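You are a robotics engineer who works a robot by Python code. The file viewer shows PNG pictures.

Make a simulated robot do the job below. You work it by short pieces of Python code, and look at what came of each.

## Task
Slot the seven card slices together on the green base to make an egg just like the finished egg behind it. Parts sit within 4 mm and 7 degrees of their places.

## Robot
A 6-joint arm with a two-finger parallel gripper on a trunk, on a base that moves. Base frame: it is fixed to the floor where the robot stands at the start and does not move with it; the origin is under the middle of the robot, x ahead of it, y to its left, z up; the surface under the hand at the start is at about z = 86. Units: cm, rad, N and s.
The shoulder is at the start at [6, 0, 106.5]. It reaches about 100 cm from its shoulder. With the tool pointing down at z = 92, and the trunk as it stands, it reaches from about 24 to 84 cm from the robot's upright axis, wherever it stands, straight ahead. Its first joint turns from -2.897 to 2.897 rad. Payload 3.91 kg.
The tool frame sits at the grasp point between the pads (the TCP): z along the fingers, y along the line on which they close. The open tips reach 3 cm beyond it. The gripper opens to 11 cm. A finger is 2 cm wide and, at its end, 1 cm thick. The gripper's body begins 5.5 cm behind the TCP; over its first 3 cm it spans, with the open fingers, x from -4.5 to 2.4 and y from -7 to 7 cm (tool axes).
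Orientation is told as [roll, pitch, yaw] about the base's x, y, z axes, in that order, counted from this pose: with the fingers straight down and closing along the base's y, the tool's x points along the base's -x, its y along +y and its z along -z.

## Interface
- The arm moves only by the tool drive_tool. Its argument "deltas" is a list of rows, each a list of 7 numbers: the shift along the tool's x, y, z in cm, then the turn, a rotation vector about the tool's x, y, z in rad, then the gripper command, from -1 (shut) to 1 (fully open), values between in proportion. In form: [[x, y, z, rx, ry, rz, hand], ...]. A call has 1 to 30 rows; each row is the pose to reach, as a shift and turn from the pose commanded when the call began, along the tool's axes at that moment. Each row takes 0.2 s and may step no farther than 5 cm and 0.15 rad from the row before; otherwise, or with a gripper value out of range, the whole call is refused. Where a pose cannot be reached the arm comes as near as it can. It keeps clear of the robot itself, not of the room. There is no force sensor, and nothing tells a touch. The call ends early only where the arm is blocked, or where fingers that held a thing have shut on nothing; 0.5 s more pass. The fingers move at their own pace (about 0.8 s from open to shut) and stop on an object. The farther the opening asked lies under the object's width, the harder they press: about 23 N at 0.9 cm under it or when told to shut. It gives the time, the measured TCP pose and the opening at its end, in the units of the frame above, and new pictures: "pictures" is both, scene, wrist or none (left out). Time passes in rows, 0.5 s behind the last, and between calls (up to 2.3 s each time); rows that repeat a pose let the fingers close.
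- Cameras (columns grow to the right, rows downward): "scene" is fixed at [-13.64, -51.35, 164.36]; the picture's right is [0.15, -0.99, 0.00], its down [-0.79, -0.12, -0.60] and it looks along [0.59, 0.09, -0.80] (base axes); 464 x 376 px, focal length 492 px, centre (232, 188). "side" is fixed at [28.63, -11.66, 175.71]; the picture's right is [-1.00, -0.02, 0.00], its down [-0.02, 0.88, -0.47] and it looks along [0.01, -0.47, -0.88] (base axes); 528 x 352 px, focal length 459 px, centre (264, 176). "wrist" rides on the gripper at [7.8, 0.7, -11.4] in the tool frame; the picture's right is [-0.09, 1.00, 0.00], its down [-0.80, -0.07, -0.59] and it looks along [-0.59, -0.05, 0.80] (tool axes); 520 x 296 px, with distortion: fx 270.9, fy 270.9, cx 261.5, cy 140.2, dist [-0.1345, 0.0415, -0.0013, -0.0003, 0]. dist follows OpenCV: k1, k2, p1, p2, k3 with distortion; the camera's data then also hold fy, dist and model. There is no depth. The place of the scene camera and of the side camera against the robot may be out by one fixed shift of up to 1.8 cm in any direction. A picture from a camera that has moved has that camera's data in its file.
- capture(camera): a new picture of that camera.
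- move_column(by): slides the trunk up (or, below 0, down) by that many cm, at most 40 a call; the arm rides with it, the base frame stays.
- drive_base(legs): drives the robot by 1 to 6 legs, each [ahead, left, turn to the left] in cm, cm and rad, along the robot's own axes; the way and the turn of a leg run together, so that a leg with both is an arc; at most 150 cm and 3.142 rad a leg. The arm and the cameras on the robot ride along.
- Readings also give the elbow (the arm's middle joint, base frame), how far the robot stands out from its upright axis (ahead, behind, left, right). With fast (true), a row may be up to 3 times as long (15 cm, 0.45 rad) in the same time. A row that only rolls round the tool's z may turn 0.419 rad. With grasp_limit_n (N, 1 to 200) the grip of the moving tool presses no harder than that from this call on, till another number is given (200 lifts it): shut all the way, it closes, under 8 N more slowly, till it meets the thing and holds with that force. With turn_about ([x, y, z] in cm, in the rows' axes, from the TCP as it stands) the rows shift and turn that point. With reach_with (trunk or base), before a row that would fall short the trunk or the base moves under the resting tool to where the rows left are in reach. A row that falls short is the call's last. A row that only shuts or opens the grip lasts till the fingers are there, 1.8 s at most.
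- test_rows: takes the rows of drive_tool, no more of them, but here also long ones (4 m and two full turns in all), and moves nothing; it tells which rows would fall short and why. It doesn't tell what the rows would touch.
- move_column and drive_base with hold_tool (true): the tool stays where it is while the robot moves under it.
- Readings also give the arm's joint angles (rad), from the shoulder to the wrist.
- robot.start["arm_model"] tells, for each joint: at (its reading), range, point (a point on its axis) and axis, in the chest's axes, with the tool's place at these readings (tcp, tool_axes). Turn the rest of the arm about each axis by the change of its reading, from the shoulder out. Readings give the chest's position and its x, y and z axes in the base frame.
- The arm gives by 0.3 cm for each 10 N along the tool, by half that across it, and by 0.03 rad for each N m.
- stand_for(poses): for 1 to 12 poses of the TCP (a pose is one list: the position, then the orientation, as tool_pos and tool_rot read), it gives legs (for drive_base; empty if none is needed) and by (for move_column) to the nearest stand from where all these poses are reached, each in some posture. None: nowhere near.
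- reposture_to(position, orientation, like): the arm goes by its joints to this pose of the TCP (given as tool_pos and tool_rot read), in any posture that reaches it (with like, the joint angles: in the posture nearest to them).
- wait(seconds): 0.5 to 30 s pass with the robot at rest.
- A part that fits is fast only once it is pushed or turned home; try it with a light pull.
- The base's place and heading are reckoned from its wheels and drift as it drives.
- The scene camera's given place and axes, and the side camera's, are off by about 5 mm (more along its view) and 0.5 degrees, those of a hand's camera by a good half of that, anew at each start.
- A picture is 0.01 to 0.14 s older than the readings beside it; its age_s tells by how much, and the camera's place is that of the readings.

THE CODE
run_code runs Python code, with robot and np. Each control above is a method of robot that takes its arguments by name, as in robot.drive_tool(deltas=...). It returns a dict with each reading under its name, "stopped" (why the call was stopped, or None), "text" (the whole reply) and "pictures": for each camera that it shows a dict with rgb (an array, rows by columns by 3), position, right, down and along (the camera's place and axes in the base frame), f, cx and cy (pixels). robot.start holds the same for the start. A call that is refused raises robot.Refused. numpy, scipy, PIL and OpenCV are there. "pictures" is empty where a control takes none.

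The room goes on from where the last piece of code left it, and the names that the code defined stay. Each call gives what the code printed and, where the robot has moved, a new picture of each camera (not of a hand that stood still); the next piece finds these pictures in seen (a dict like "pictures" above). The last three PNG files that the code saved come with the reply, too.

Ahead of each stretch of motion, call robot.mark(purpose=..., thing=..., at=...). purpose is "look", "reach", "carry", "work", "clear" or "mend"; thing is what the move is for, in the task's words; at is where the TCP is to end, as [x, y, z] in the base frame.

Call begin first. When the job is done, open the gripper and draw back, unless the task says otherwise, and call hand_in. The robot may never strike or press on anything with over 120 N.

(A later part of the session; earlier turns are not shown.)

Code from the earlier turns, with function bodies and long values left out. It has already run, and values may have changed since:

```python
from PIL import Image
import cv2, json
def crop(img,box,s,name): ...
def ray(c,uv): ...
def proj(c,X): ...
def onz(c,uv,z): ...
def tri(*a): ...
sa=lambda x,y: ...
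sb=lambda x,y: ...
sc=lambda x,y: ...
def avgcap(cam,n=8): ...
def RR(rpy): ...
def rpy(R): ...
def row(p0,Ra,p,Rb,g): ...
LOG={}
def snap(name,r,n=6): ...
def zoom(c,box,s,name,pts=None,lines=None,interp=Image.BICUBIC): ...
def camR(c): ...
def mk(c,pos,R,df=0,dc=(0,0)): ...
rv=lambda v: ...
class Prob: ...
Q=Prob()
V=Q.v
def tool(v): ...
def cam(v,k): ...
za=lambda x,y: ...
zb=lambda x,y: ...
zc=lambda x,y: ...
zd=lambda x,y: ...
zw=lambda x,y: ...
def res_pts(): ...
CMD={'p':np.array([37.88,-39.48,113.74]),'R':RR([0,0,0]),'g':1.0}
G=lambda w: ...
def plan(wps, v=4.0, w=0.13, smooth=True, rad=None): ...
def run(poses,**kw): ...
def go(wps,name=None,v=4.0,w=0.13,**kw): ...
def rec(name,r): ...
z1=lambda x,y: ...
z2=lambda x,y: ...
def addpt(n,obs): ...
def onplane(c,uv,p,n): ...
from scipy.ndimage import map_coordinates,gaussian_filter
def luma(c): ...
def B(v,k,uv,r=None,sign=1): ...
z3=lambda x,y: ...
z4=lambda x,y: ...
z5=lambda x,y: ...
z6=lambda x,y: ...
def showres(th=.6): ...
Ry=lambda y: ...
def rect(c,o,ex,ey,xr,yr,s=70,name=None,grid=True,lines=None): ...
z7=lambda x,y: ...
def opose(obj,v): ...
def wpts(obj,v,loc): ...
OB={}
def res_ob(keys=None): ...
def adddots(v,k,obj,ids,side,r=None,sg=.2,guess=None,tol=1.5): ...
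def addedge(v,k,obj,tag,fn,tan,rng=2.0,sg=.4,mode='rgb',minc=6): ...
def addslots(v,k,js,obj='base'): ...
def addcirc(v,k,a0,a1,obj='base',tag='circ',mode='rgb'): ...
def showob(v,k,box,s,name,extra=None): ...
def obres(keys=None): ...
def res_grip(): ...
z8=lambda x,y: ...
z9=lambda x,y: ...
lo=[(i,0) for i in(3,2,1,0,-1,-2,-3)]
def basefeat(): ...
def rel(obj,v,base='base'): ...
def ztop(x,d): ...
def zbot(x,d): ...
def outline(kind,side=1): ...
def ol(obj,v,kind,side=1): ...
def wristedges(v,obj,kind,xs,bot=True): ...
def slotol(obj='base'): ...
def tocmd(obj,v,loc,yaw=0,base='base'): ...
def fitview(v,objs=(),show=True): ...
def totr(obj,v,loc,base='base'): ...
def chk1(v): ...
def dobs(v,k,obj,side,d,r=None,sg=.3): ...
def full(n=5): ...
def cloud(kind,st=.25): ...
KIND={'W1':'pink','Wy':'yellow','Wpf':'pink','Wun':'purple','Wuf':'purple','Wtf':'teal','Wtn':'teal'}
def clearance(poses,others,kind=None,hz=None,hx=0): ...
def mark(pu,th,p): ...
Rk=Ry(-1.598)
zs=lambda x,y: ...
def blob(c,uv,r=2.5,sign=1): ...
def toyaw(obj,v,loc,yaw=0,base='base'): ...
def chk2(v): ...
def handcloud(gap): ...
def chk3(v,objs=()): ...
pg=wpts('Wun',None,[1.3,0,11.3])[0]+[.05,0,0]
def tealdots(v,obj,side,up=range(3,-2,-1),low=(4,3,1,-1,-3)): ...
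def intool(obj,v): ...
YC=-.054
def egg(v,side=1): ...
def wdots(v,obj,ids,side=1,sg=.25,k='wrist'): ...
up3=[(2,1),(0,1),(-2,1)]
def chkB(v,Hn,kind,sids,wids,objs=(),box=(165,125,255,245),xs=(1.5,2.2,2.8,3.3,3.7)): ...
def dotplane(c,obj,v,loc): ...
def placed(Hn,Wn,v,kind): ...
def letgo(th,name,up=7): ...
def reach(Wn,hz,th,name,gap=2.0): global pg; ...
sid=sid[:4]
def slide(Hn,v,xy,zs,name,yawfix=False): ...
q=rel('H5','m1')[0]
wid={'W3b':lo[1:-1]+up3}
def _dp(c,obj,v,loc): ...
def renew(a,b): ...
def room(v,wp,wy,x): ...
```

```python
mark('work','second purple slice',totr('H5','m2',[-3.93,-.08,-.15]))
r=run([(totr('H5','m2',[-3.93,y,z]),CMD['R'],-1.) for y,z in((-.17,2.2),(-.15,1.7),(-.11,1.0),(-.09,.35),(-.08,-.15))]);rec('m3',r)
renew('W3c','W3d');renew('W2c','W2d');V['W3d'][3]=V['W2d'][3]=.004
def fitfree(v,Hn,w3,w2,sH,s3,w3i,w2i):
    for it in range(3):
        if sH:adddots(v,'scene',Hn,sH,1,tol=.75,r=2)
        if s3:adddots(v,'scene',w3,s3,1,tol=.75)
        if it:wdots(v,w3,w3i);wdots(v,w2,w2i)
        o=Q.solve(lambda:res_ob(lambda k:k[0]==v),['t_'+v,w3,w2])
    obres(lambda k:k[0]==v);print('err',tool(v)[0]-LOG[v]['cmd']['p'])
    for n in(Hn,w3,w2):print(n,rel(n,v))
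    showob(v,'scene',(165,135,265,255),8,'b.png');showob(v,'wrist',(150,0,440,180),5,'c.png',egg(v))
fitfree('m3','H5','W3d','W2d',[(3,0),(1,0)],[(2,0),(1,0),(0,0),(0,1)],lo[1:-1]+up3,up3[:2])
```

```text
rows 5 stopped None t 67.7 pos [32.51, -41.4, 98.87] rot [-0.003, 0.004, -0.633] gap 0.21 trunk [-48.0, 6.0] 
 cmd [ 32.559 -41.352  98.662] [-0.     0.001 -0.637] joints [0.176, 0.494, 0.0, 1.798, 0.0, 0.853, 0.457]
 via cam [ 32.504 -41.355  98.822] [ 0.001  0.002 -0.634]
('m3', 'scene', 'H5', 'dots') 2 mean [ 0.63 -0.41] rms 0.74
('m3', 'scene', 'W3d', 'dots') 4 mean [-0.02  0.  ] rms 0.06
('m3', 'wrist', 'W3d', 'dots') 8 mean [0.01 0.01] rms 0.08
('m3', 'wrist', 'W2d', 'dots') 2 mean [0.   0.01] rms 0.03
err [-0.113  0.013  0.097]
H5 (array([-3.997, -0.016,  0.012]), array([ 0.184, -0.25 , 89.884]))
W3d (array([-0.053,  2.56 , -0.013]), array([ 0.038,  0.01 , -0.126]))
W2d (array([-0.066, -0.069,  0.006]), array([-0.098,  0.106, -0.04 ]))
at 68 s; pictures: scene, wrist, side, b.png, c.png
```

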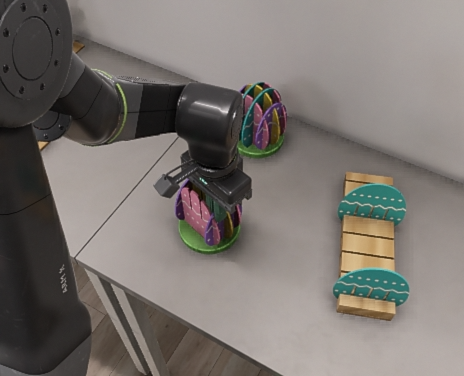

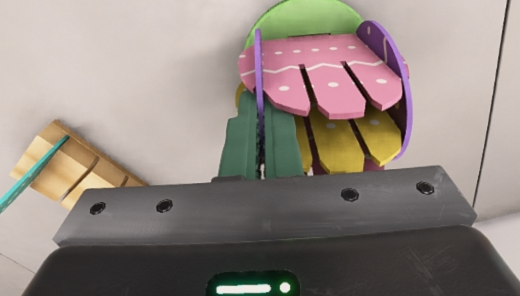

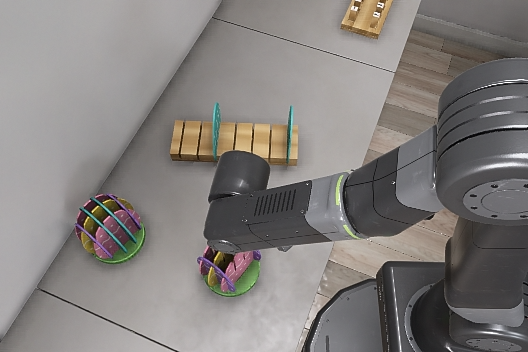

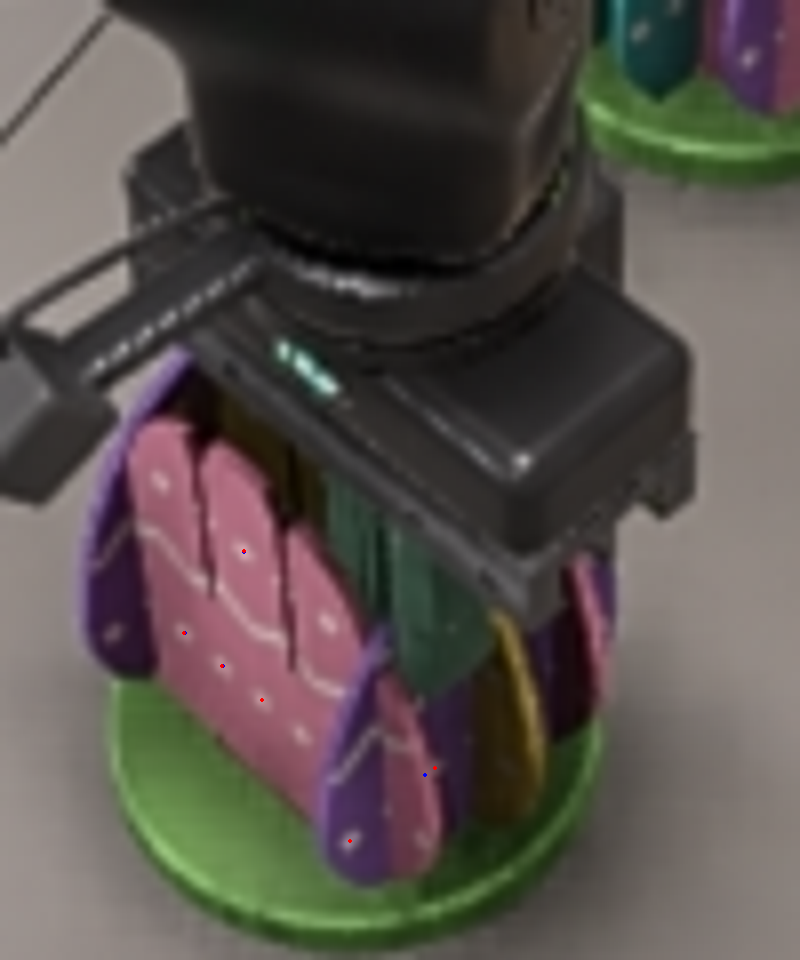

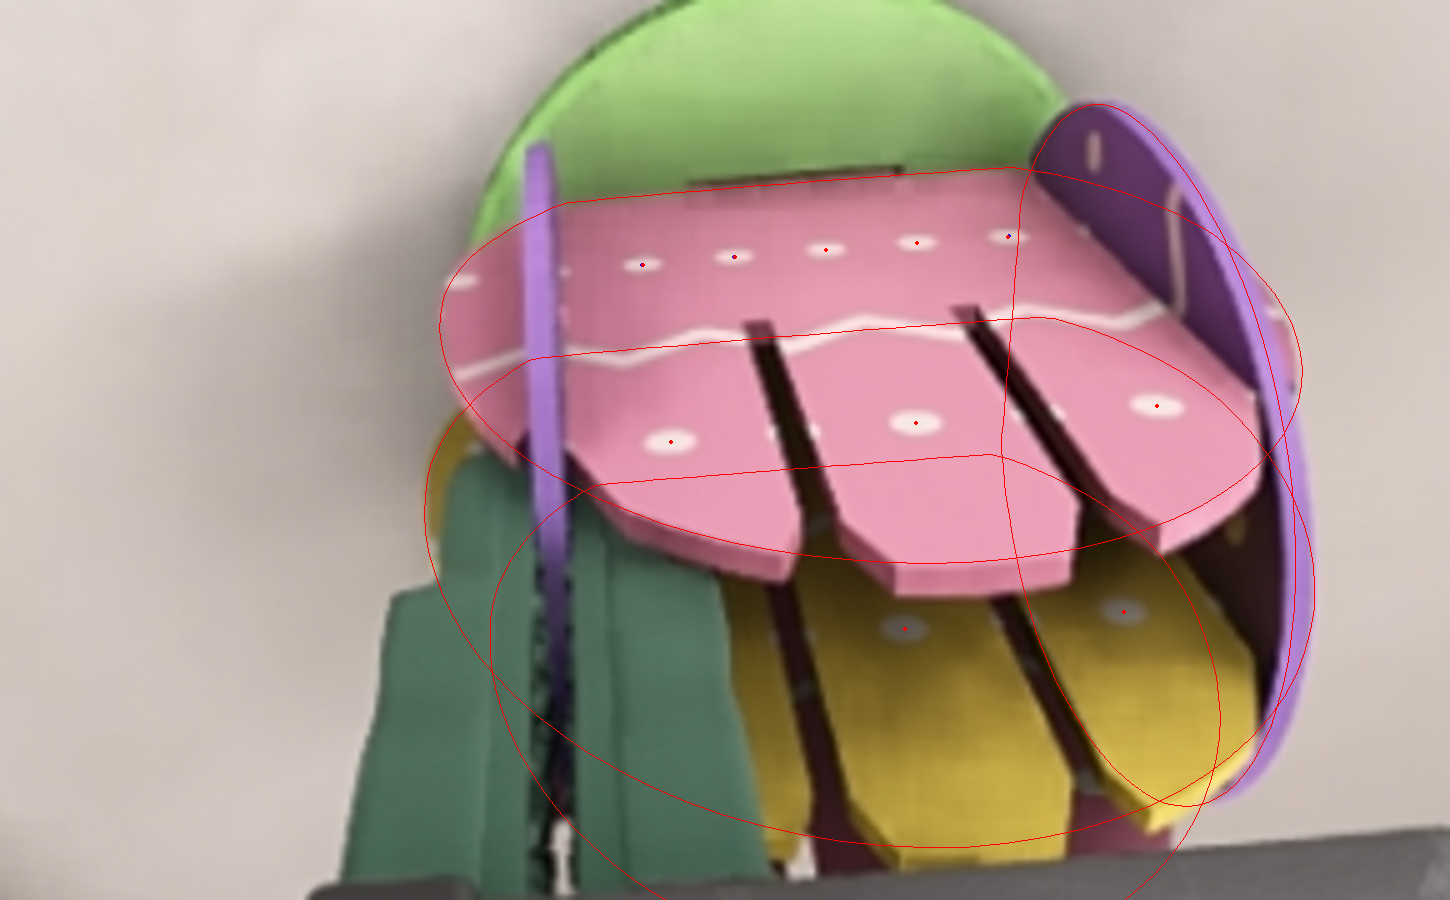

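```python
adddots('m3','scene','H5',[(3,0)],1,tol=.5,r=2)
def reach(Wn,hz,th,name,gap=2.4,dy=-.05):
    global pg
    pg=wpts(Wn,None,[1.3,0,1.5])[0]+[.05,dy,hz-1.5];print(pg)
    d=CMD['p']-pg;d[2]=0;d/=np.linalg.norm(d);zz=max(105.0,pg[2]+5.3)
    ps=plan([(np.r_[(pg+2*d)[:2],zz],Rk,G(gap)),(pg+[-.1,0,3.6],Rk,None,3),(pg,Rk,None,2.0)]);cl=clearance(ps,list(KIND));print(cl)
    assert cl.min()>.6
    mark('reach',th,pg);r=run(ps);rec(name,r)
placed('H5','W5','m3','purple');letgo('second purple slice','r5')
reach('Wtf',13.3,'first teal slice','a6')
showob('r5','scene',(165,155,250,255),9,'b.png',ol('W3d','r5','pink')[:1]+ol('W5','r5','purple')[:1]);
wdots('a6','Wtn',[(3,0),(1,0),(-1,0),(-3,0),(0,1),(-1,1),(-2,1),(-3,1)],-1);fitview('a6');it_=intool('Wtf','a6');print(it_)
showob('a6','wrist',(0,0,400,180),3.8,'a.png',ol('Wtn','a6','teal',-1)[:1]+ol('Wtf','a6','teal',-1)[:1]);
```

```text
rows 5 stopped None t 69.6 pos [32.61, -41.3, 105.67] rot [-0.003, 0.006, -0.633] gap 1.24 trunk [-48.0, 6.0] 
 cmd [ 32.559 -41.352 105.662] [-0.     0.001 -0.637] joints [0.176, 0.374, 0.0, 1.716, 0.002, 1.058, 0.456]
 via cam [ 32.381 -41.458 105.695] [-0.001  0.003 -0.635]
[ 40.497 -66.808  99.936]
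[2.74 3.03 4.58 6.28 8.71 8.09 5.77 3.9  2.54 0.94 0.84 0.81]
rows 12 stopped None t 73.1 pos [40.63, -66.66, 99.84] rot [-0.005, -0.001, -1.603] gap 2.34 trunk [-48.0, 6.0] 
 cmd [ 40.497 -66.808  99.936] [ 0.     0.    -1.598] joints [0.59, 0.834, 0.0, 1.136, -0.005, 1.173, 1.014]
 via cam [ 40.403 -66.796  99.857] [-0.004 -0.002 -1.601]
cost 3.27977396239196 t [-0.031 -0.089  0.095 -0.001  0.001  0.001] err [ 0.102  0.059 -0.001]
('a6', 'wrist', 'Wtn', 'dots') 8 mean [-0.    0.03] rms 0.05
(array([-1.292, -0.023, 13.3  ]), array([-0.036, -0.001,  0.004]), array([ 1.299, -0.433, 11.291]))
at 73 s; pictures: scene, wrist, side, b.png, a.png
```

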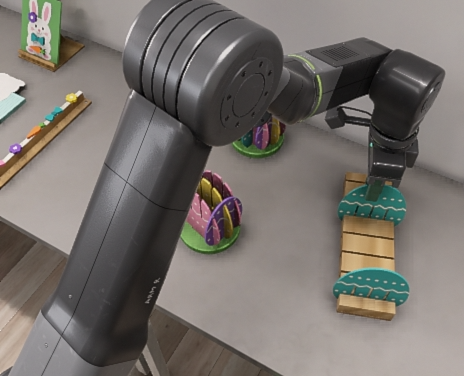

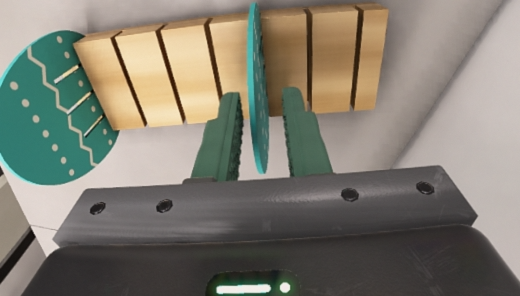

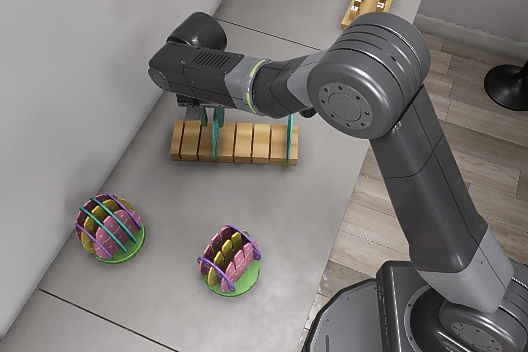

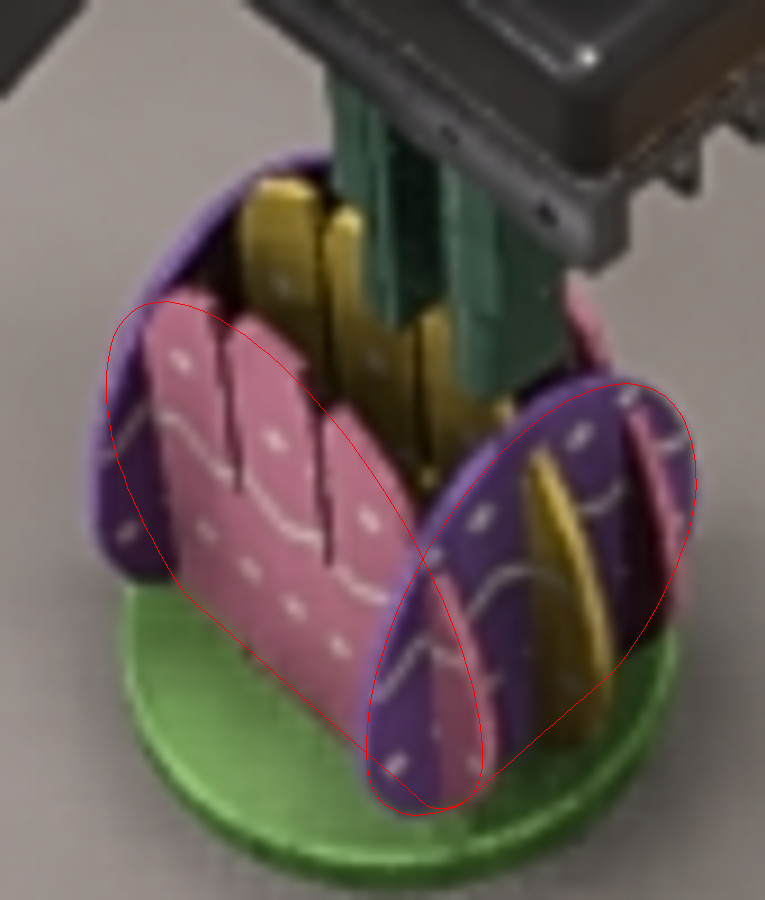

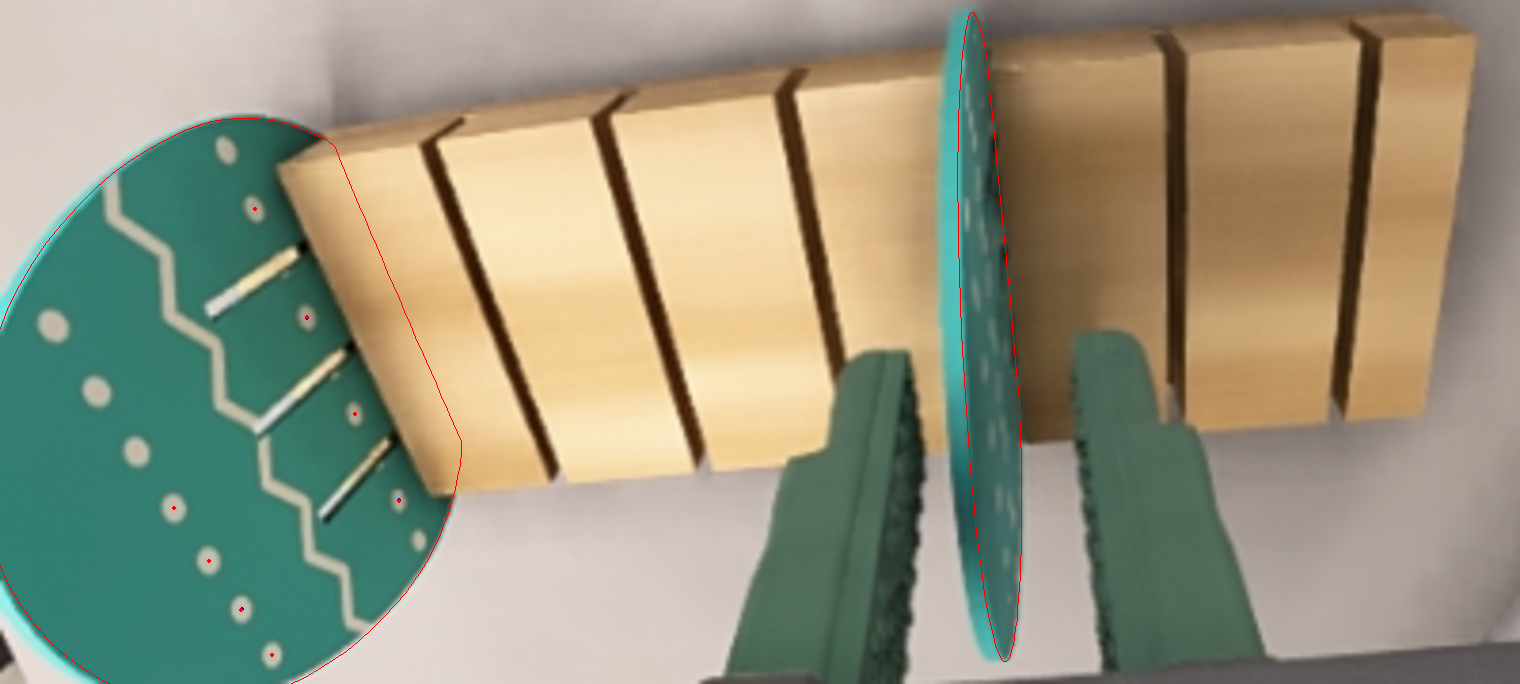

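```python
hx,hz=it_[0][0],it_[0][2]
r=run([(CMD['p'],CMD['R'],-1.)]);assert .15<r['finger_gap']<.4
KIND.pop('Wtf')
RB=RR([0.0,0.001,-.633]);ph=wpts('base',None,[1.25,YC-hx,13.4+hz])[0]+[.06,-.08,.03];print(ph)
wp=[(pg+[0,0,3.4],Rk,None,2.5),([40.2,-59,111],Ry(-1.5),None),([37.3,-45.5,116],Ry(-.9),None),(ph+[0,-.3,1.7],RB,None),(ph,RB,None,2)]
ps=plan(wp);cl=clearance(ps,list(KIND),'teal',hz,hx);print(cl)
assert cl[:-2].min()>.9
mark('carry','first teal slice',ph-[0,0,13.4]);r=run(ps);rec('h6',r)
Q.add('H6',[hx,.0,hz,.0,0.0,.004],[.1,.15,.1,.005,.01,.002])
sidT=[(4,0),(3,0),(1,0),(-1,0),(-3,0),(-4,0)]
wid={'W3d':lo[1:-1]+up3,'W2d':up3[1:],'W1':up3[2:]}
chkB('h6','H6','teal',sidT,wid,['H6'],xs=(2.6,3.0,3.4,3.8,4.2),box=(160,115,260,255))
```

```text
rows 1 stopped None t 73.9 pos [40.58, -66.7, 99.85] rot [0.002, -0.001, -1.603] gap 0.22 trunk [-48.0, 6.0] 
 cmd [ 40.497 -66.808  99.936] [ 0.     0.    -1.598] joints [0.592, 0.833, 0.0, 1.14, 0.002, 1.168, 1.009]
[ 35.629 -37.249 114.143]
[11.32 12.24 13.98 13.21 11.23  8.97  6.95  5.22  4.36  3.14  2.57  1.99  1.03]
rows 13 stopped None t 77.0 pos [35.73, -37.17, 114.14] rot [0.003, 0.003, -0.633] gap 0.22 trunk [-48.0, 6.0] 
 cmd [ 35.629 -37.249 114.143] [ 0.     0.001 -0.633] joints [0.068, 0.305, 0.0, 1.531, 0.005, 1.306, 0.564]
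 via cam [ 35.633 -37.149 114.21 ] [ 0.004  0.004 -0.634]
10.675441789042145 [-0.102 -0.026  0.004 -0.001  0.001  0.   ] [-1.266  0.002 13.311  0.    -0.001  0.004] err [-0.001  0.053  0.   ]
('h6', 'scene', 'H6', 'dots') 6 mean [ 0. -0.] rms 0.05
('h6', 'wrist', 'W3d', 'dots') 8 mean [-0.09 -0.05] rms 0.28
('h6', 'wrist', 'W2d', 'dots') 1 mean [-0.    0.24] rms 0.17
('h6', 'wrist', 'W1', 'dots') 1 mean [0.28 0.06] rms 0.2
('h6', 'wrist', 'H6', 'topL') 5 mean 0.01 rms 0.14
(array([ 1.283, -0.044, 13.415]), array([-0.095, -0.276, 89.868]))
at 77 s; pictures: scene, wrist, side, b.png, c.png
```

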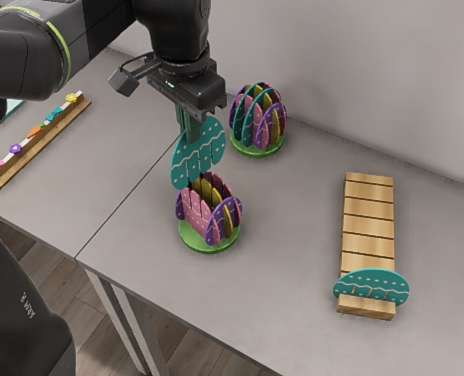

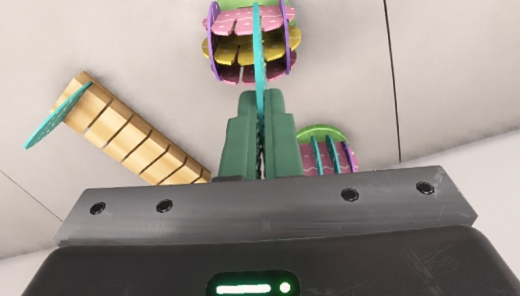

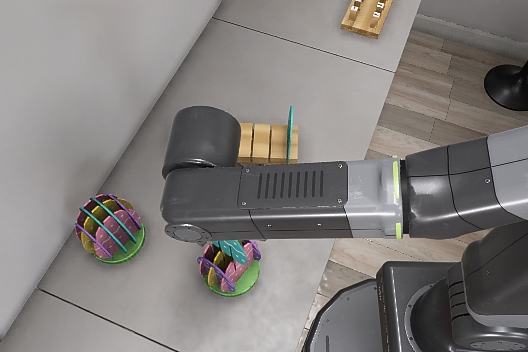

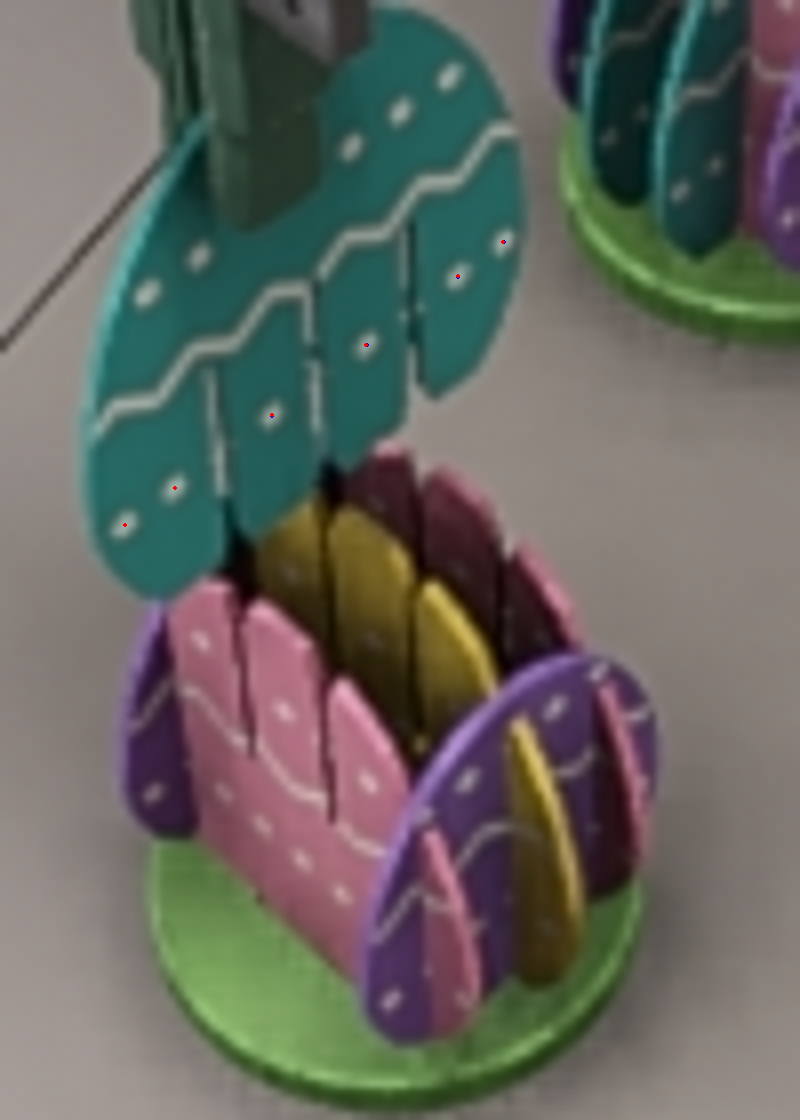

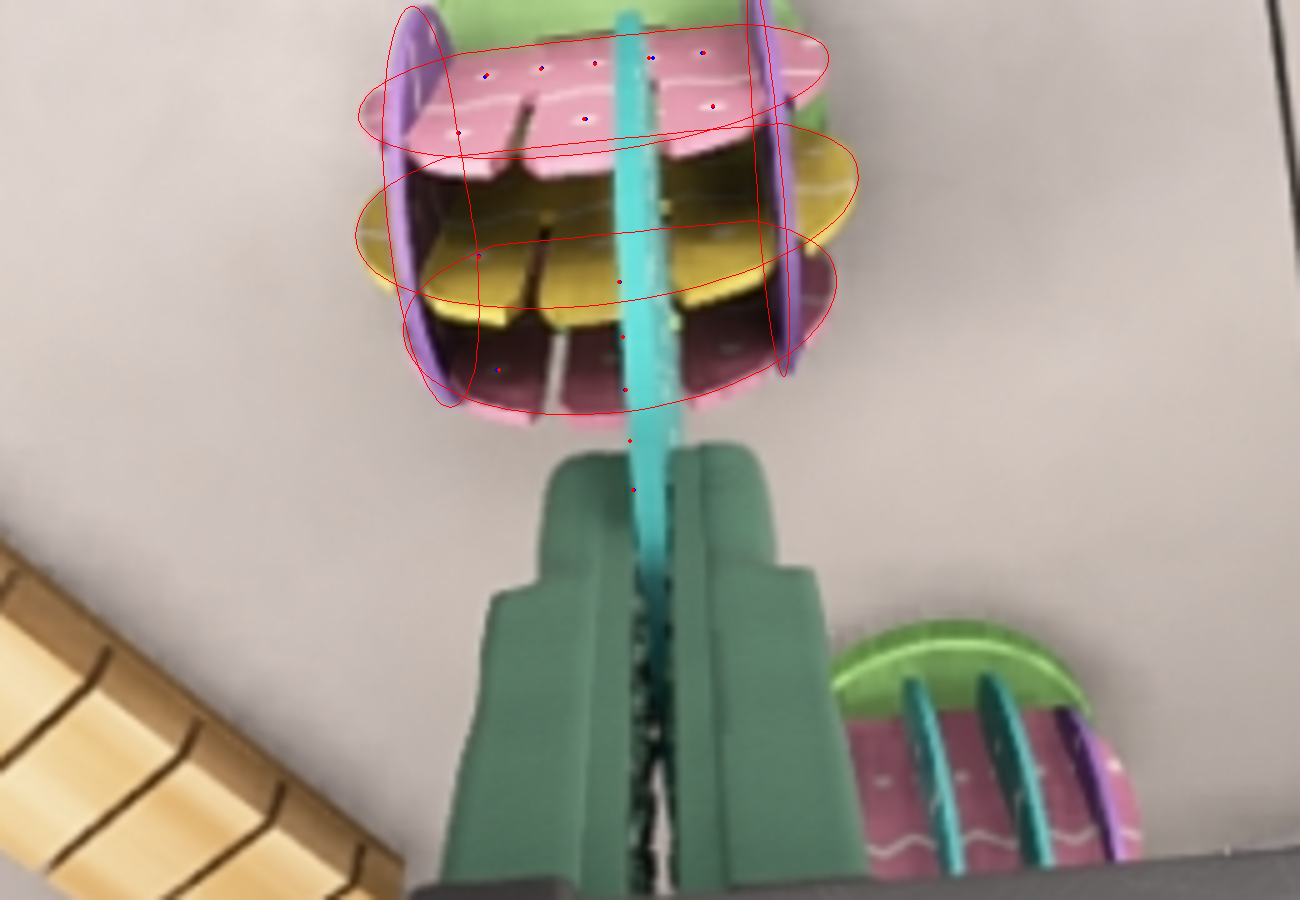

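```python
bx=(160,125,260,255)
sU=[(3,1),(2,1),(-1,1),(-2,1),(-3,1)]
wid={'W3d':[(2,0),(0,0),(-1,0),(-2,0)]+up3,'W2d':up3[2:]}
slide('H6','h6',(1.28,-.045),(13.0,12.4,11.8,11.2,10.6,10.0,9.6),'n1')
chkB('n1','H6','teal',sidT+sU,wid,box=bx)
q=rel('H6','n1')[0];assert abs(q[2]-9.6)<.2 and abs(q[0]-1.25)<.15 and abs(q[1]+.05)<.15
slide('H6','n1',((1.25+q[0])/2,(-.045+q[1])/2),(9.0,7.8,6.4,5.0,3.8,3.0),'n2')
chkB('n2','H6','teal',[(4,0),(3,0),(3,1),(2,1),(-1,1)],wid,box=bx)
```

```text
rows 7 stopped None t 78.7 pos [35.63, -37.13, 110.42] rot [0.003, 0.003, -0.633] gap 0.22 trunk [-48.0, 6.0] 
 cmd [ 35.628 -37.252 110.328] [ 0.     0.001 -0.633] joints [0.068, 0.346, 0.0, 1.597, 0.005, 1.201, 0.564]
 via cam [ 35.635 -37.143 110.348] [ 0.004  0.002 -0.634]
4.609927936952346 [-0.074 -0.078 -0.015 -0.     0.    -0.   ] [-1.266  0.002 13.311  0.    -0.001  0.004] err [-0.073  0.044  0.077]
('n1', 'scene', 'H6', 'dots') 11 mean [-0.01 -0.01] rms 0.06
('n1', 'wrist', 'W3d', 'dots') 7 mean [-0.02 -0.03] rms 0.12
('n1', 'wrist', 'W2d', 'dots') 1 mean [0.07 0.24] rms 0.18
(array([1.237, 0.001, 9.677]), array([-0.127, -0.248, 89.839]))
rows 6 stopped None t 81.0 pos [35.61, -37.2, 103.7] rot [0.005, 0.003, -0.633] gap 0.22 trunk [-48.0, 6.0] 
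 cmd [ 35.65  -37.26  103.651] [ 0.     0.001 -0.633] joints [0.068, 0.436, 0.0, 1.693, 0.007, 1.011, 0.56]
 via cam [ 35.455 -37.265 103.654] [ 0.006  0.    -0.636]
5.435910357627748 [-0.077 -0.031 -0.039 -0.001  0.     0.   ] [-1.266  0.002 13.311  0.    -0.001  0.004] err [-0.117  0.03   0.01 ]
('n2', 'scene', 'H6', 'dots') 5 mean [ 0.06 -0.09] rms 0.14
('n2', 'wrist', 'W3d', 'dots') 7 mean [-0.04 -0.  ] rms 0.08
('n2', 'wrist', 'W2d', 'dots') 1 mean [0.17 0.3 ] rms 0.24
(array([1.223, 0.001, 2.934]), array([-0.199, -0.226, 89.866]))
at 81 s; pictures: scene, wrist, side, b.png, c.png
```

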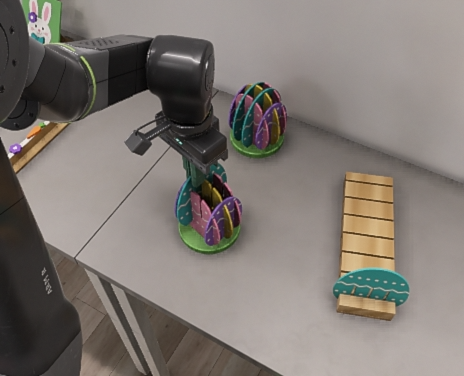

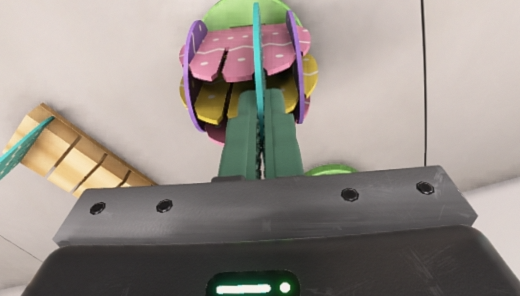

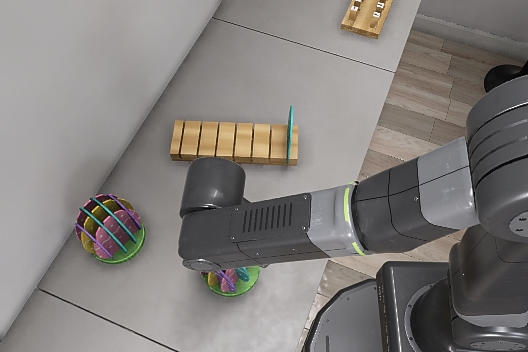

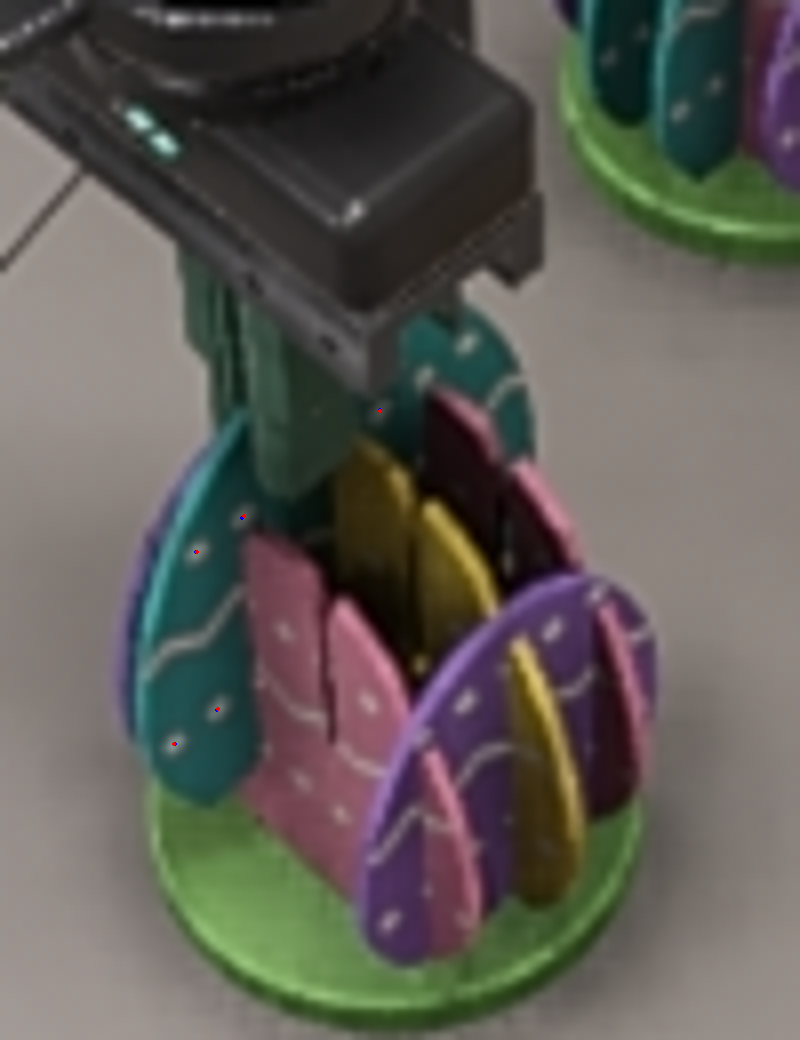

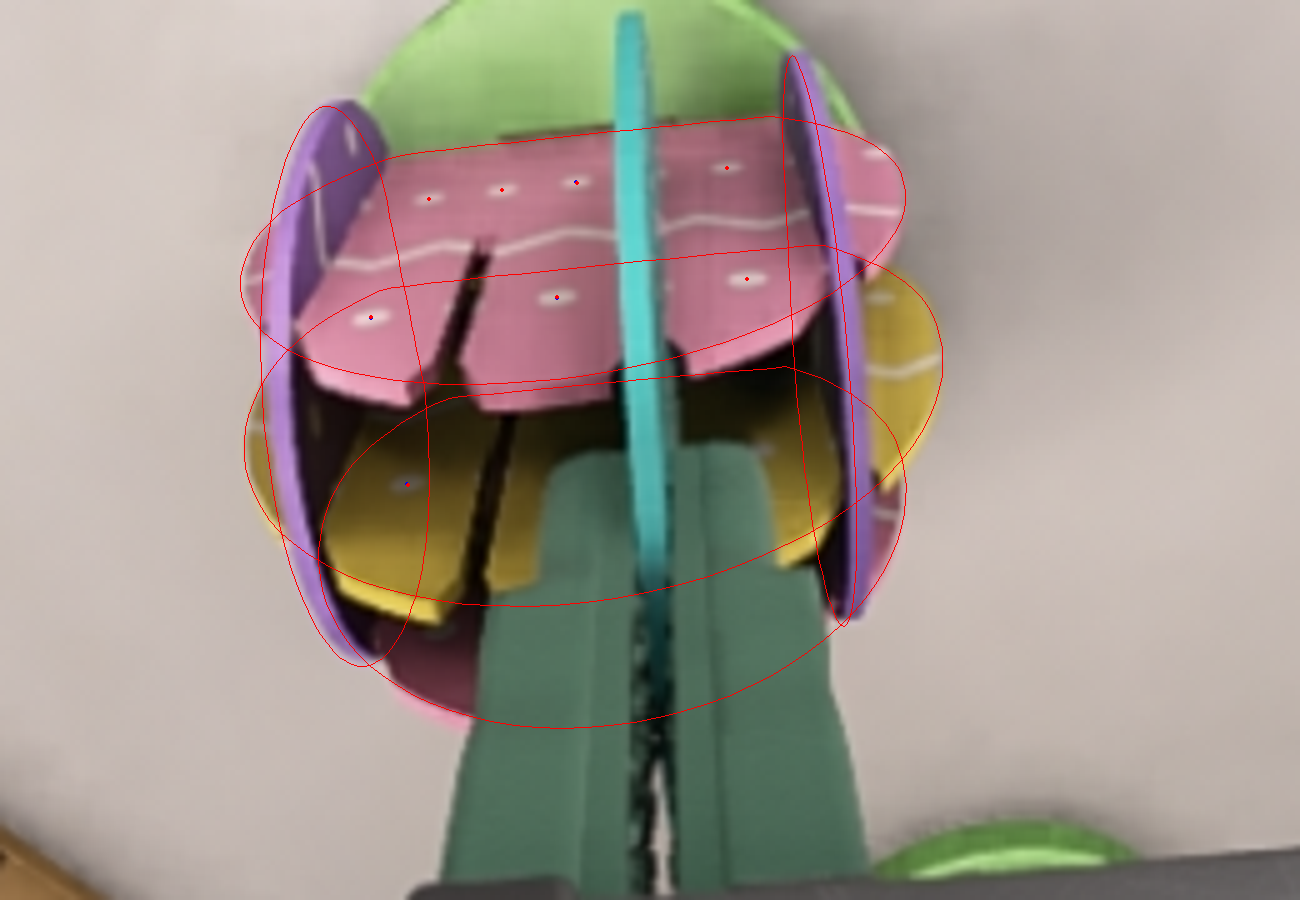

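```python
room('n2','W3d','W2d',.5)
mark('work','first teal slice',totr('H6','n2',[1.24,-.01,-.15]))
slide('H6','n2',(1.24,-.01),(2.5,1.8,1.0,.3,-.15),'n3')
chkB('n3','H6','teal',[(4,0),(3,0),(3,1)],wid,box=bx)
```

```text
W3d face in tool [ 1.152 -0.758  5.361]
W2d face in tool [-1.148 -0.735  4.737]
rows 5 stopped None t 82.3 pos [35.66, -37.1, 100.8] rot [0.003, 0.001, -0.633] gap 0.22 trunk [-48.0, 6.0] 
 cmd [ 35.669 -37.253 100.568] [ 0.     0.001 -0.633] joints [0.068, 0.487, 0.0, 1.724, 0.003, 0.929, 0.562]
 via cam [ 35.537 -37.243 100.833] [ 0.004  0.001 -0.635]
6.265736682021218 [-0.078 -0.128  0.026 -0.     0.     0.   ] [-1.266  0.002 13.311  0.    -0.001  0.004] err [-0.087  0.026  0.258]
('n3', 'scene', 'H6', 'dots') 3 mean [ 0.11 -0.14] rms 0.15
('n3', 'wrist', 'W3d', 'dots') 7 mean [-0.04  0.02] rms 0.09
('n3', 'wrist', 'W2d', 'dots') 1 mean [0.22 0.13] rms 0.18
(array([ 1.241, -0.058,  0.1  ]), array([-0.142, -0.135, 89.865]))
at 82 s; pictures: scene, wrist, side, b.png, c.png
```

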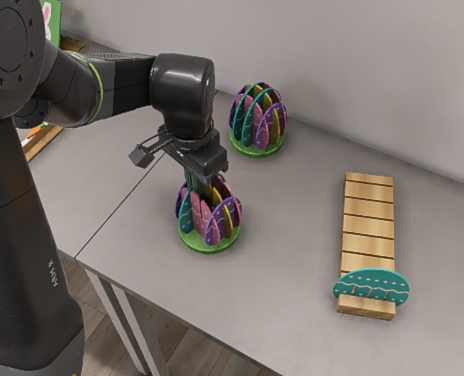

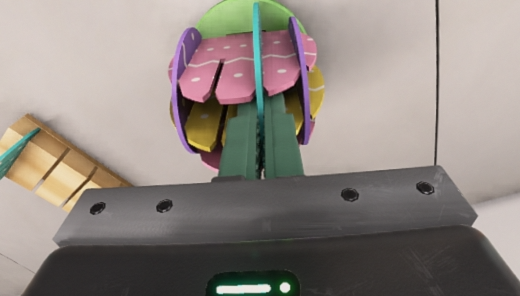

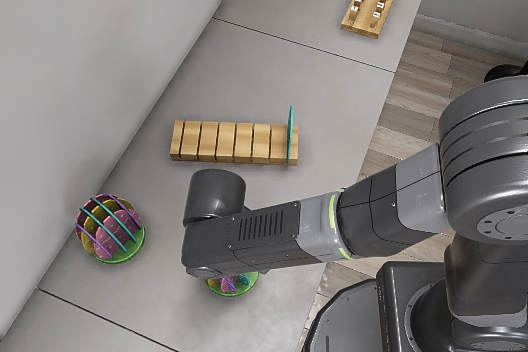

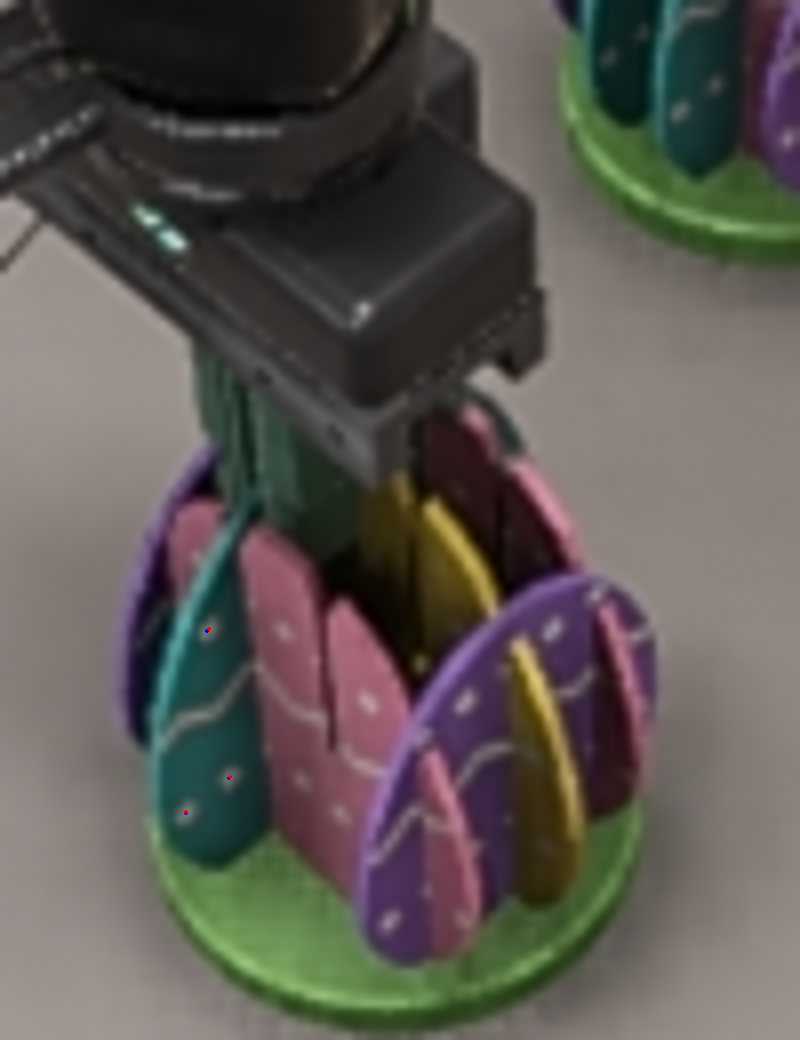

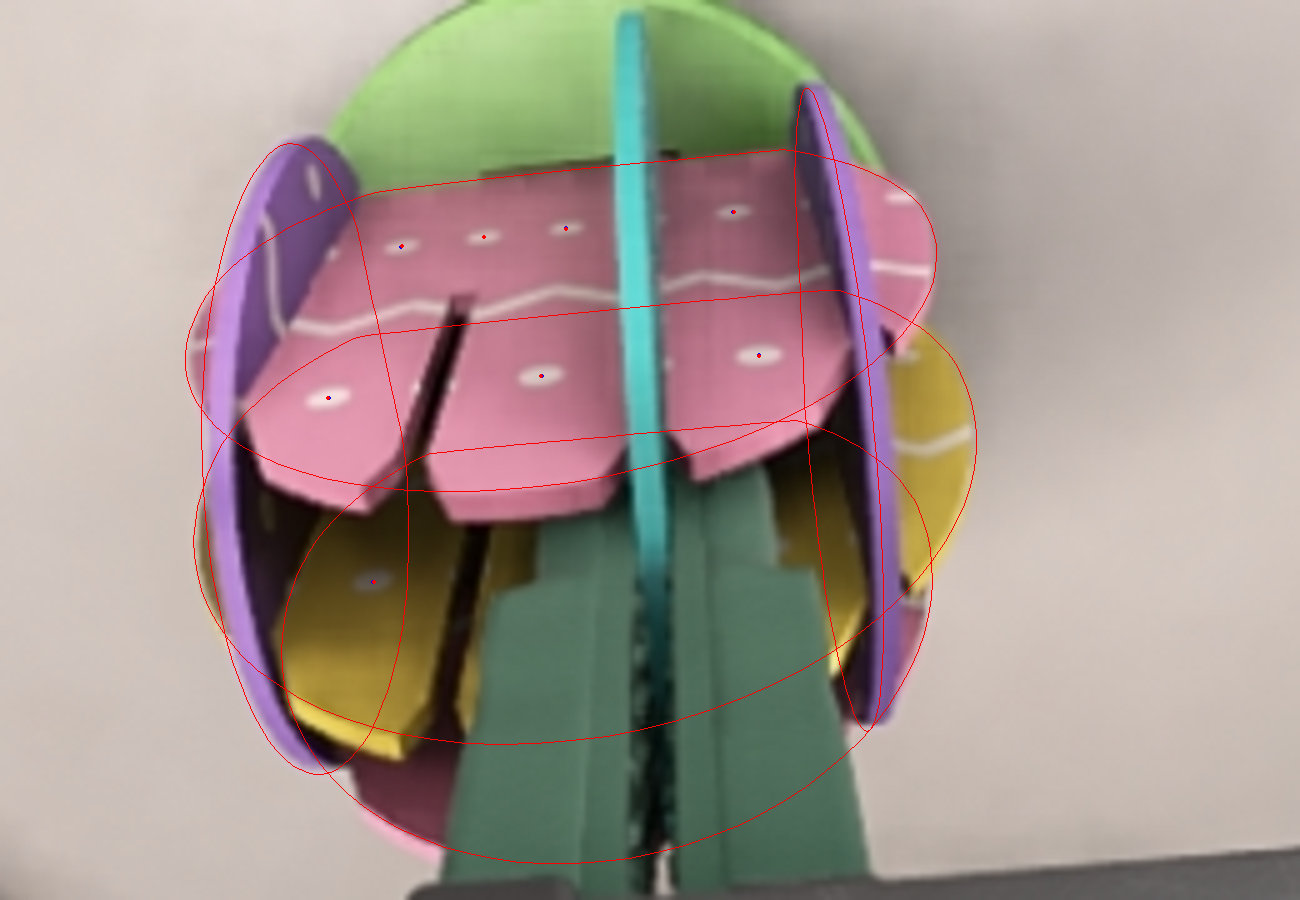

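```python
placed('H6','W6','n3','teal');letgo('first teal slice','r6',up=6)
reach('Wtn',13.3,'second teal slice','a7',dy=-.03)
showob('r6','scene',(165,155,250,255),9,'b.png',ol('W6','r6','teal')[:1]);
it_=intool('Wtn','a7');print(it_)
showob('a7','wrist',(100,0,500,180),3.8,'a.png',ol('Wtn','a7','teal',-1)[:1]);
```

```text
rows 5 stopped None t 84.3 pos [35.77, -37.25, 106.7] rot [0.003, 0.001, -0.633] gap 1.22 trunk [-48.0, 6.0] 
 cmd [ 35.669 -37.253 106.568] [ 0.     0.001 -0.633] joints [0.068, 0.393, 0.0, 1.655, 0.003, 1.093, 0.564]
 via cam [ 35.618 -37.203 106.689] [ 0.004  0.001 -0.633]
[ 24.525 -66.363  99.904]
[3.07 3.01 3.45 5.14 7.48 8.77 6.11 3.99 2.32 0.96 0.86 0.83]
rows 12 stopped None t 87.6 pos [24.67, -66.2, 99.86] rot [-0.001, 0.004, -1.599] gap 2.34 trunk [-48.0, 6.0] 
 cmd [ 24.525 -66.363  99.904] [ 0.     0.    -1.598] joints [0.773, 0.618, 0.0, 1.536, 0.003, 0.99, 0.824]
 via cam [ 24.383 -66.321  99.802] [ 0.001  0.002 -1.6  ]
(array([-1.491, -0.133, 13.25 ]), array([-0.029,  0.004,  0.002]), array([ 1.445, -0.467, 11.247]))
at 88 s; pictures: scene, wrist, side, b.png, a.png
```

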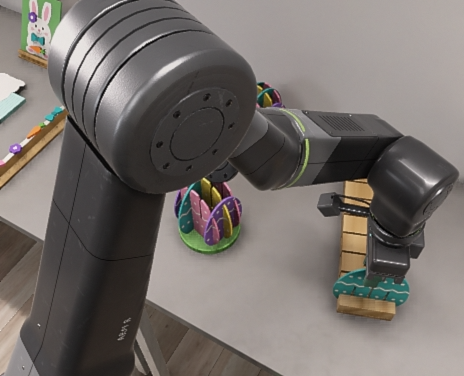

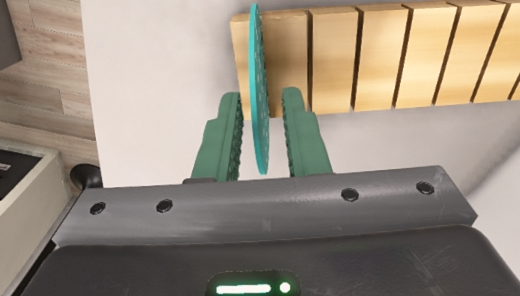

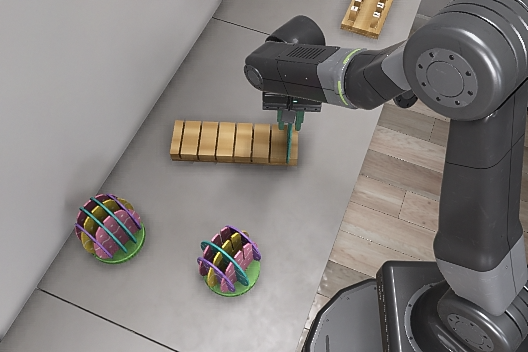

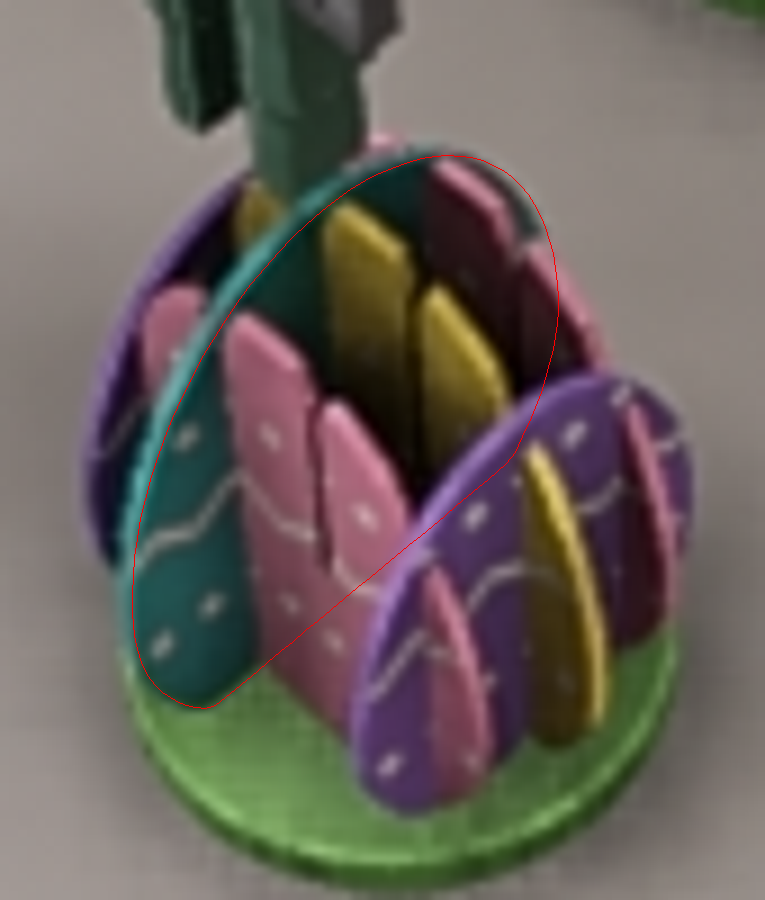

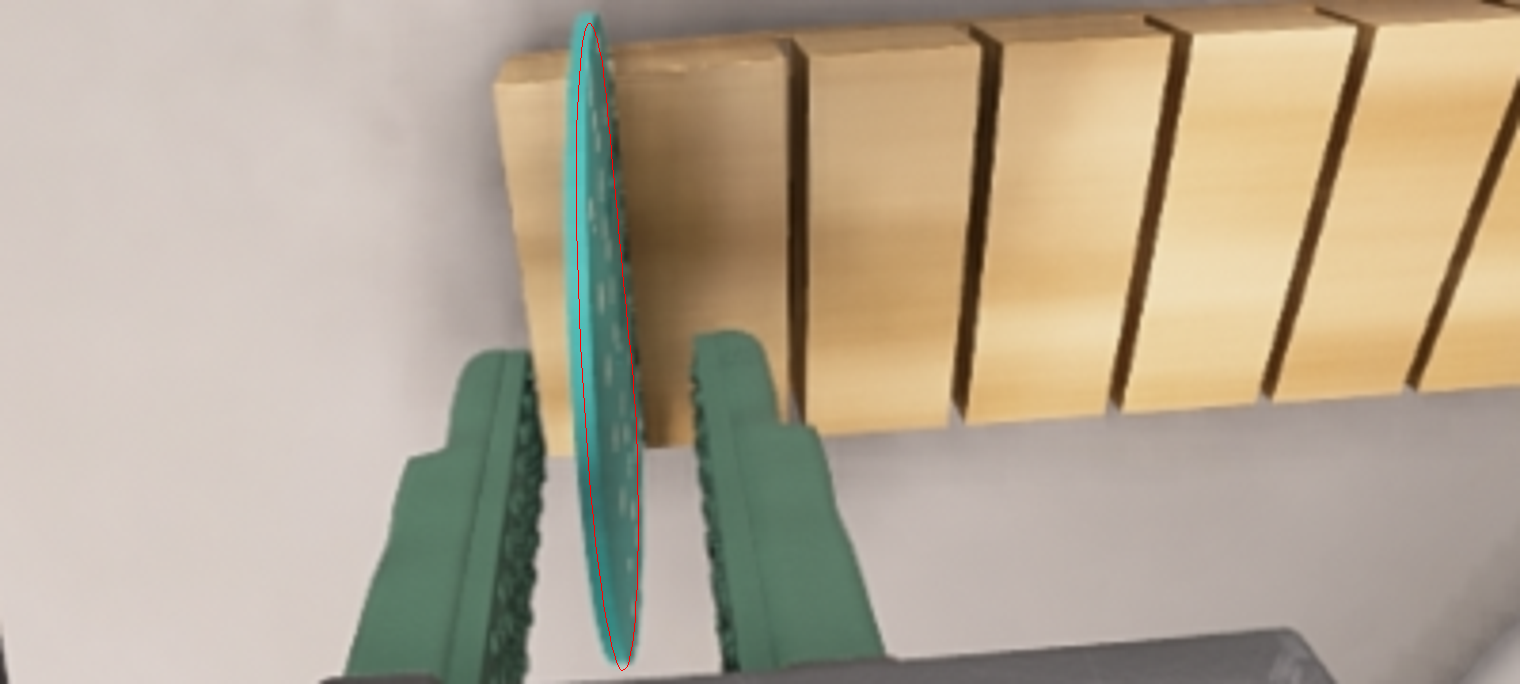

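```python
def shift(v1,v2,k,box):
    a=luma(LOG[v1][k])[box[1]:box[3],box[0]:box[2]].astype(np.float32);b=luma(LOG[v2][k])[box[1]:box[3],box[0]:box[2]].astype(np.float32)
    M=np.eye(2,3,dtype=np.float32);cc,M=cv2.findTransformECC(a,b,M,cv2.MOTION_TRANSLATION,(3,100,1e-6),None,3);return M[:,2],round(cc,3)
print('base rim scene',shift('r5','r6','scene',(178,236,203,254)),shift('r5','r6','scene',(215,243,236,256)),shift('s0','r6','scene',(178,238,200,254)))
print('base rim side',shift('a6','a7','side',(238,280,262,299)),shift('s0','a7','side',(240,284,260,299)))
print('purple scene',shift('h6','n3','scene',(210,200,245,235)),shift('h6','r6','scene',(210,200,245,235)),shift('h6','a7','scene',(210,200,245,235)))
def strip(items,name):
    ims=[zoom(LOG[v][k],b,s,None) for v,k,b,s in items];W_=sum(i.width for i in ims);im=Image.new('RGB',(W_,max(i.height for i in ims)));x=0
    for i in ims:im.paste(i,(x,0));x+=i.width
    im.save(name)
strip([(v,'scene',(168,165,250,258),6) for v in('h6','n3','a7')],'a.png');strip([(v,'side',(190,218,268,302),9) for v in('a6','a7')],'b.png')
showob('r6','wrist',(130,0,390,180),5,'c.png',egg('r6'));
```

```text
base rim scene (array([1.71 , 0.917], dtype=float32), 0.894) (array([ 0.058, -0.197], dtype=float32), 0.878) (array([0.802, 0.861], dtype=float32), 0.773)
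Traceback (most recent call last):
  File "code61", line 6, in <module>
    print('base rim side',shift('a6','a7','side',(238,280,262,299)),shift('s0','a7','side',(240,284,260,299)))
                                                                    ~~~~~^^^^^^^^^^^^^^^^^^^^^^^^^^^^^^^^^^^^
  File "code61", line 4, in shift
    M=np.eye(2,3,dtype=np.float32);cc,M=cv2.findTransformECC(a,b,M,cv2.MOTION_TRANSLATION,(3,100,1e-6),None,3);return M[:,2],round(cc,3)
                                        ~~~~~~~~~~~~~~~~~~~~^^^^^^^^^^^^^^^^^^^^^^^^^^^^^^^^^^^^^^^^^^^^^^^^^^
cv2.error: OpenCV(4.12.0) /io/opencv/modules/video/src/ecc.cpp:589: error: (-7:Iterations do not converge) The algorithm stopped before its convergence. The correlation is going to be minimized. Images may be uncorrelated or non-overlapped in function 'findTransformECC'
at 88 s; pictures: none, as the robot has not moved
```

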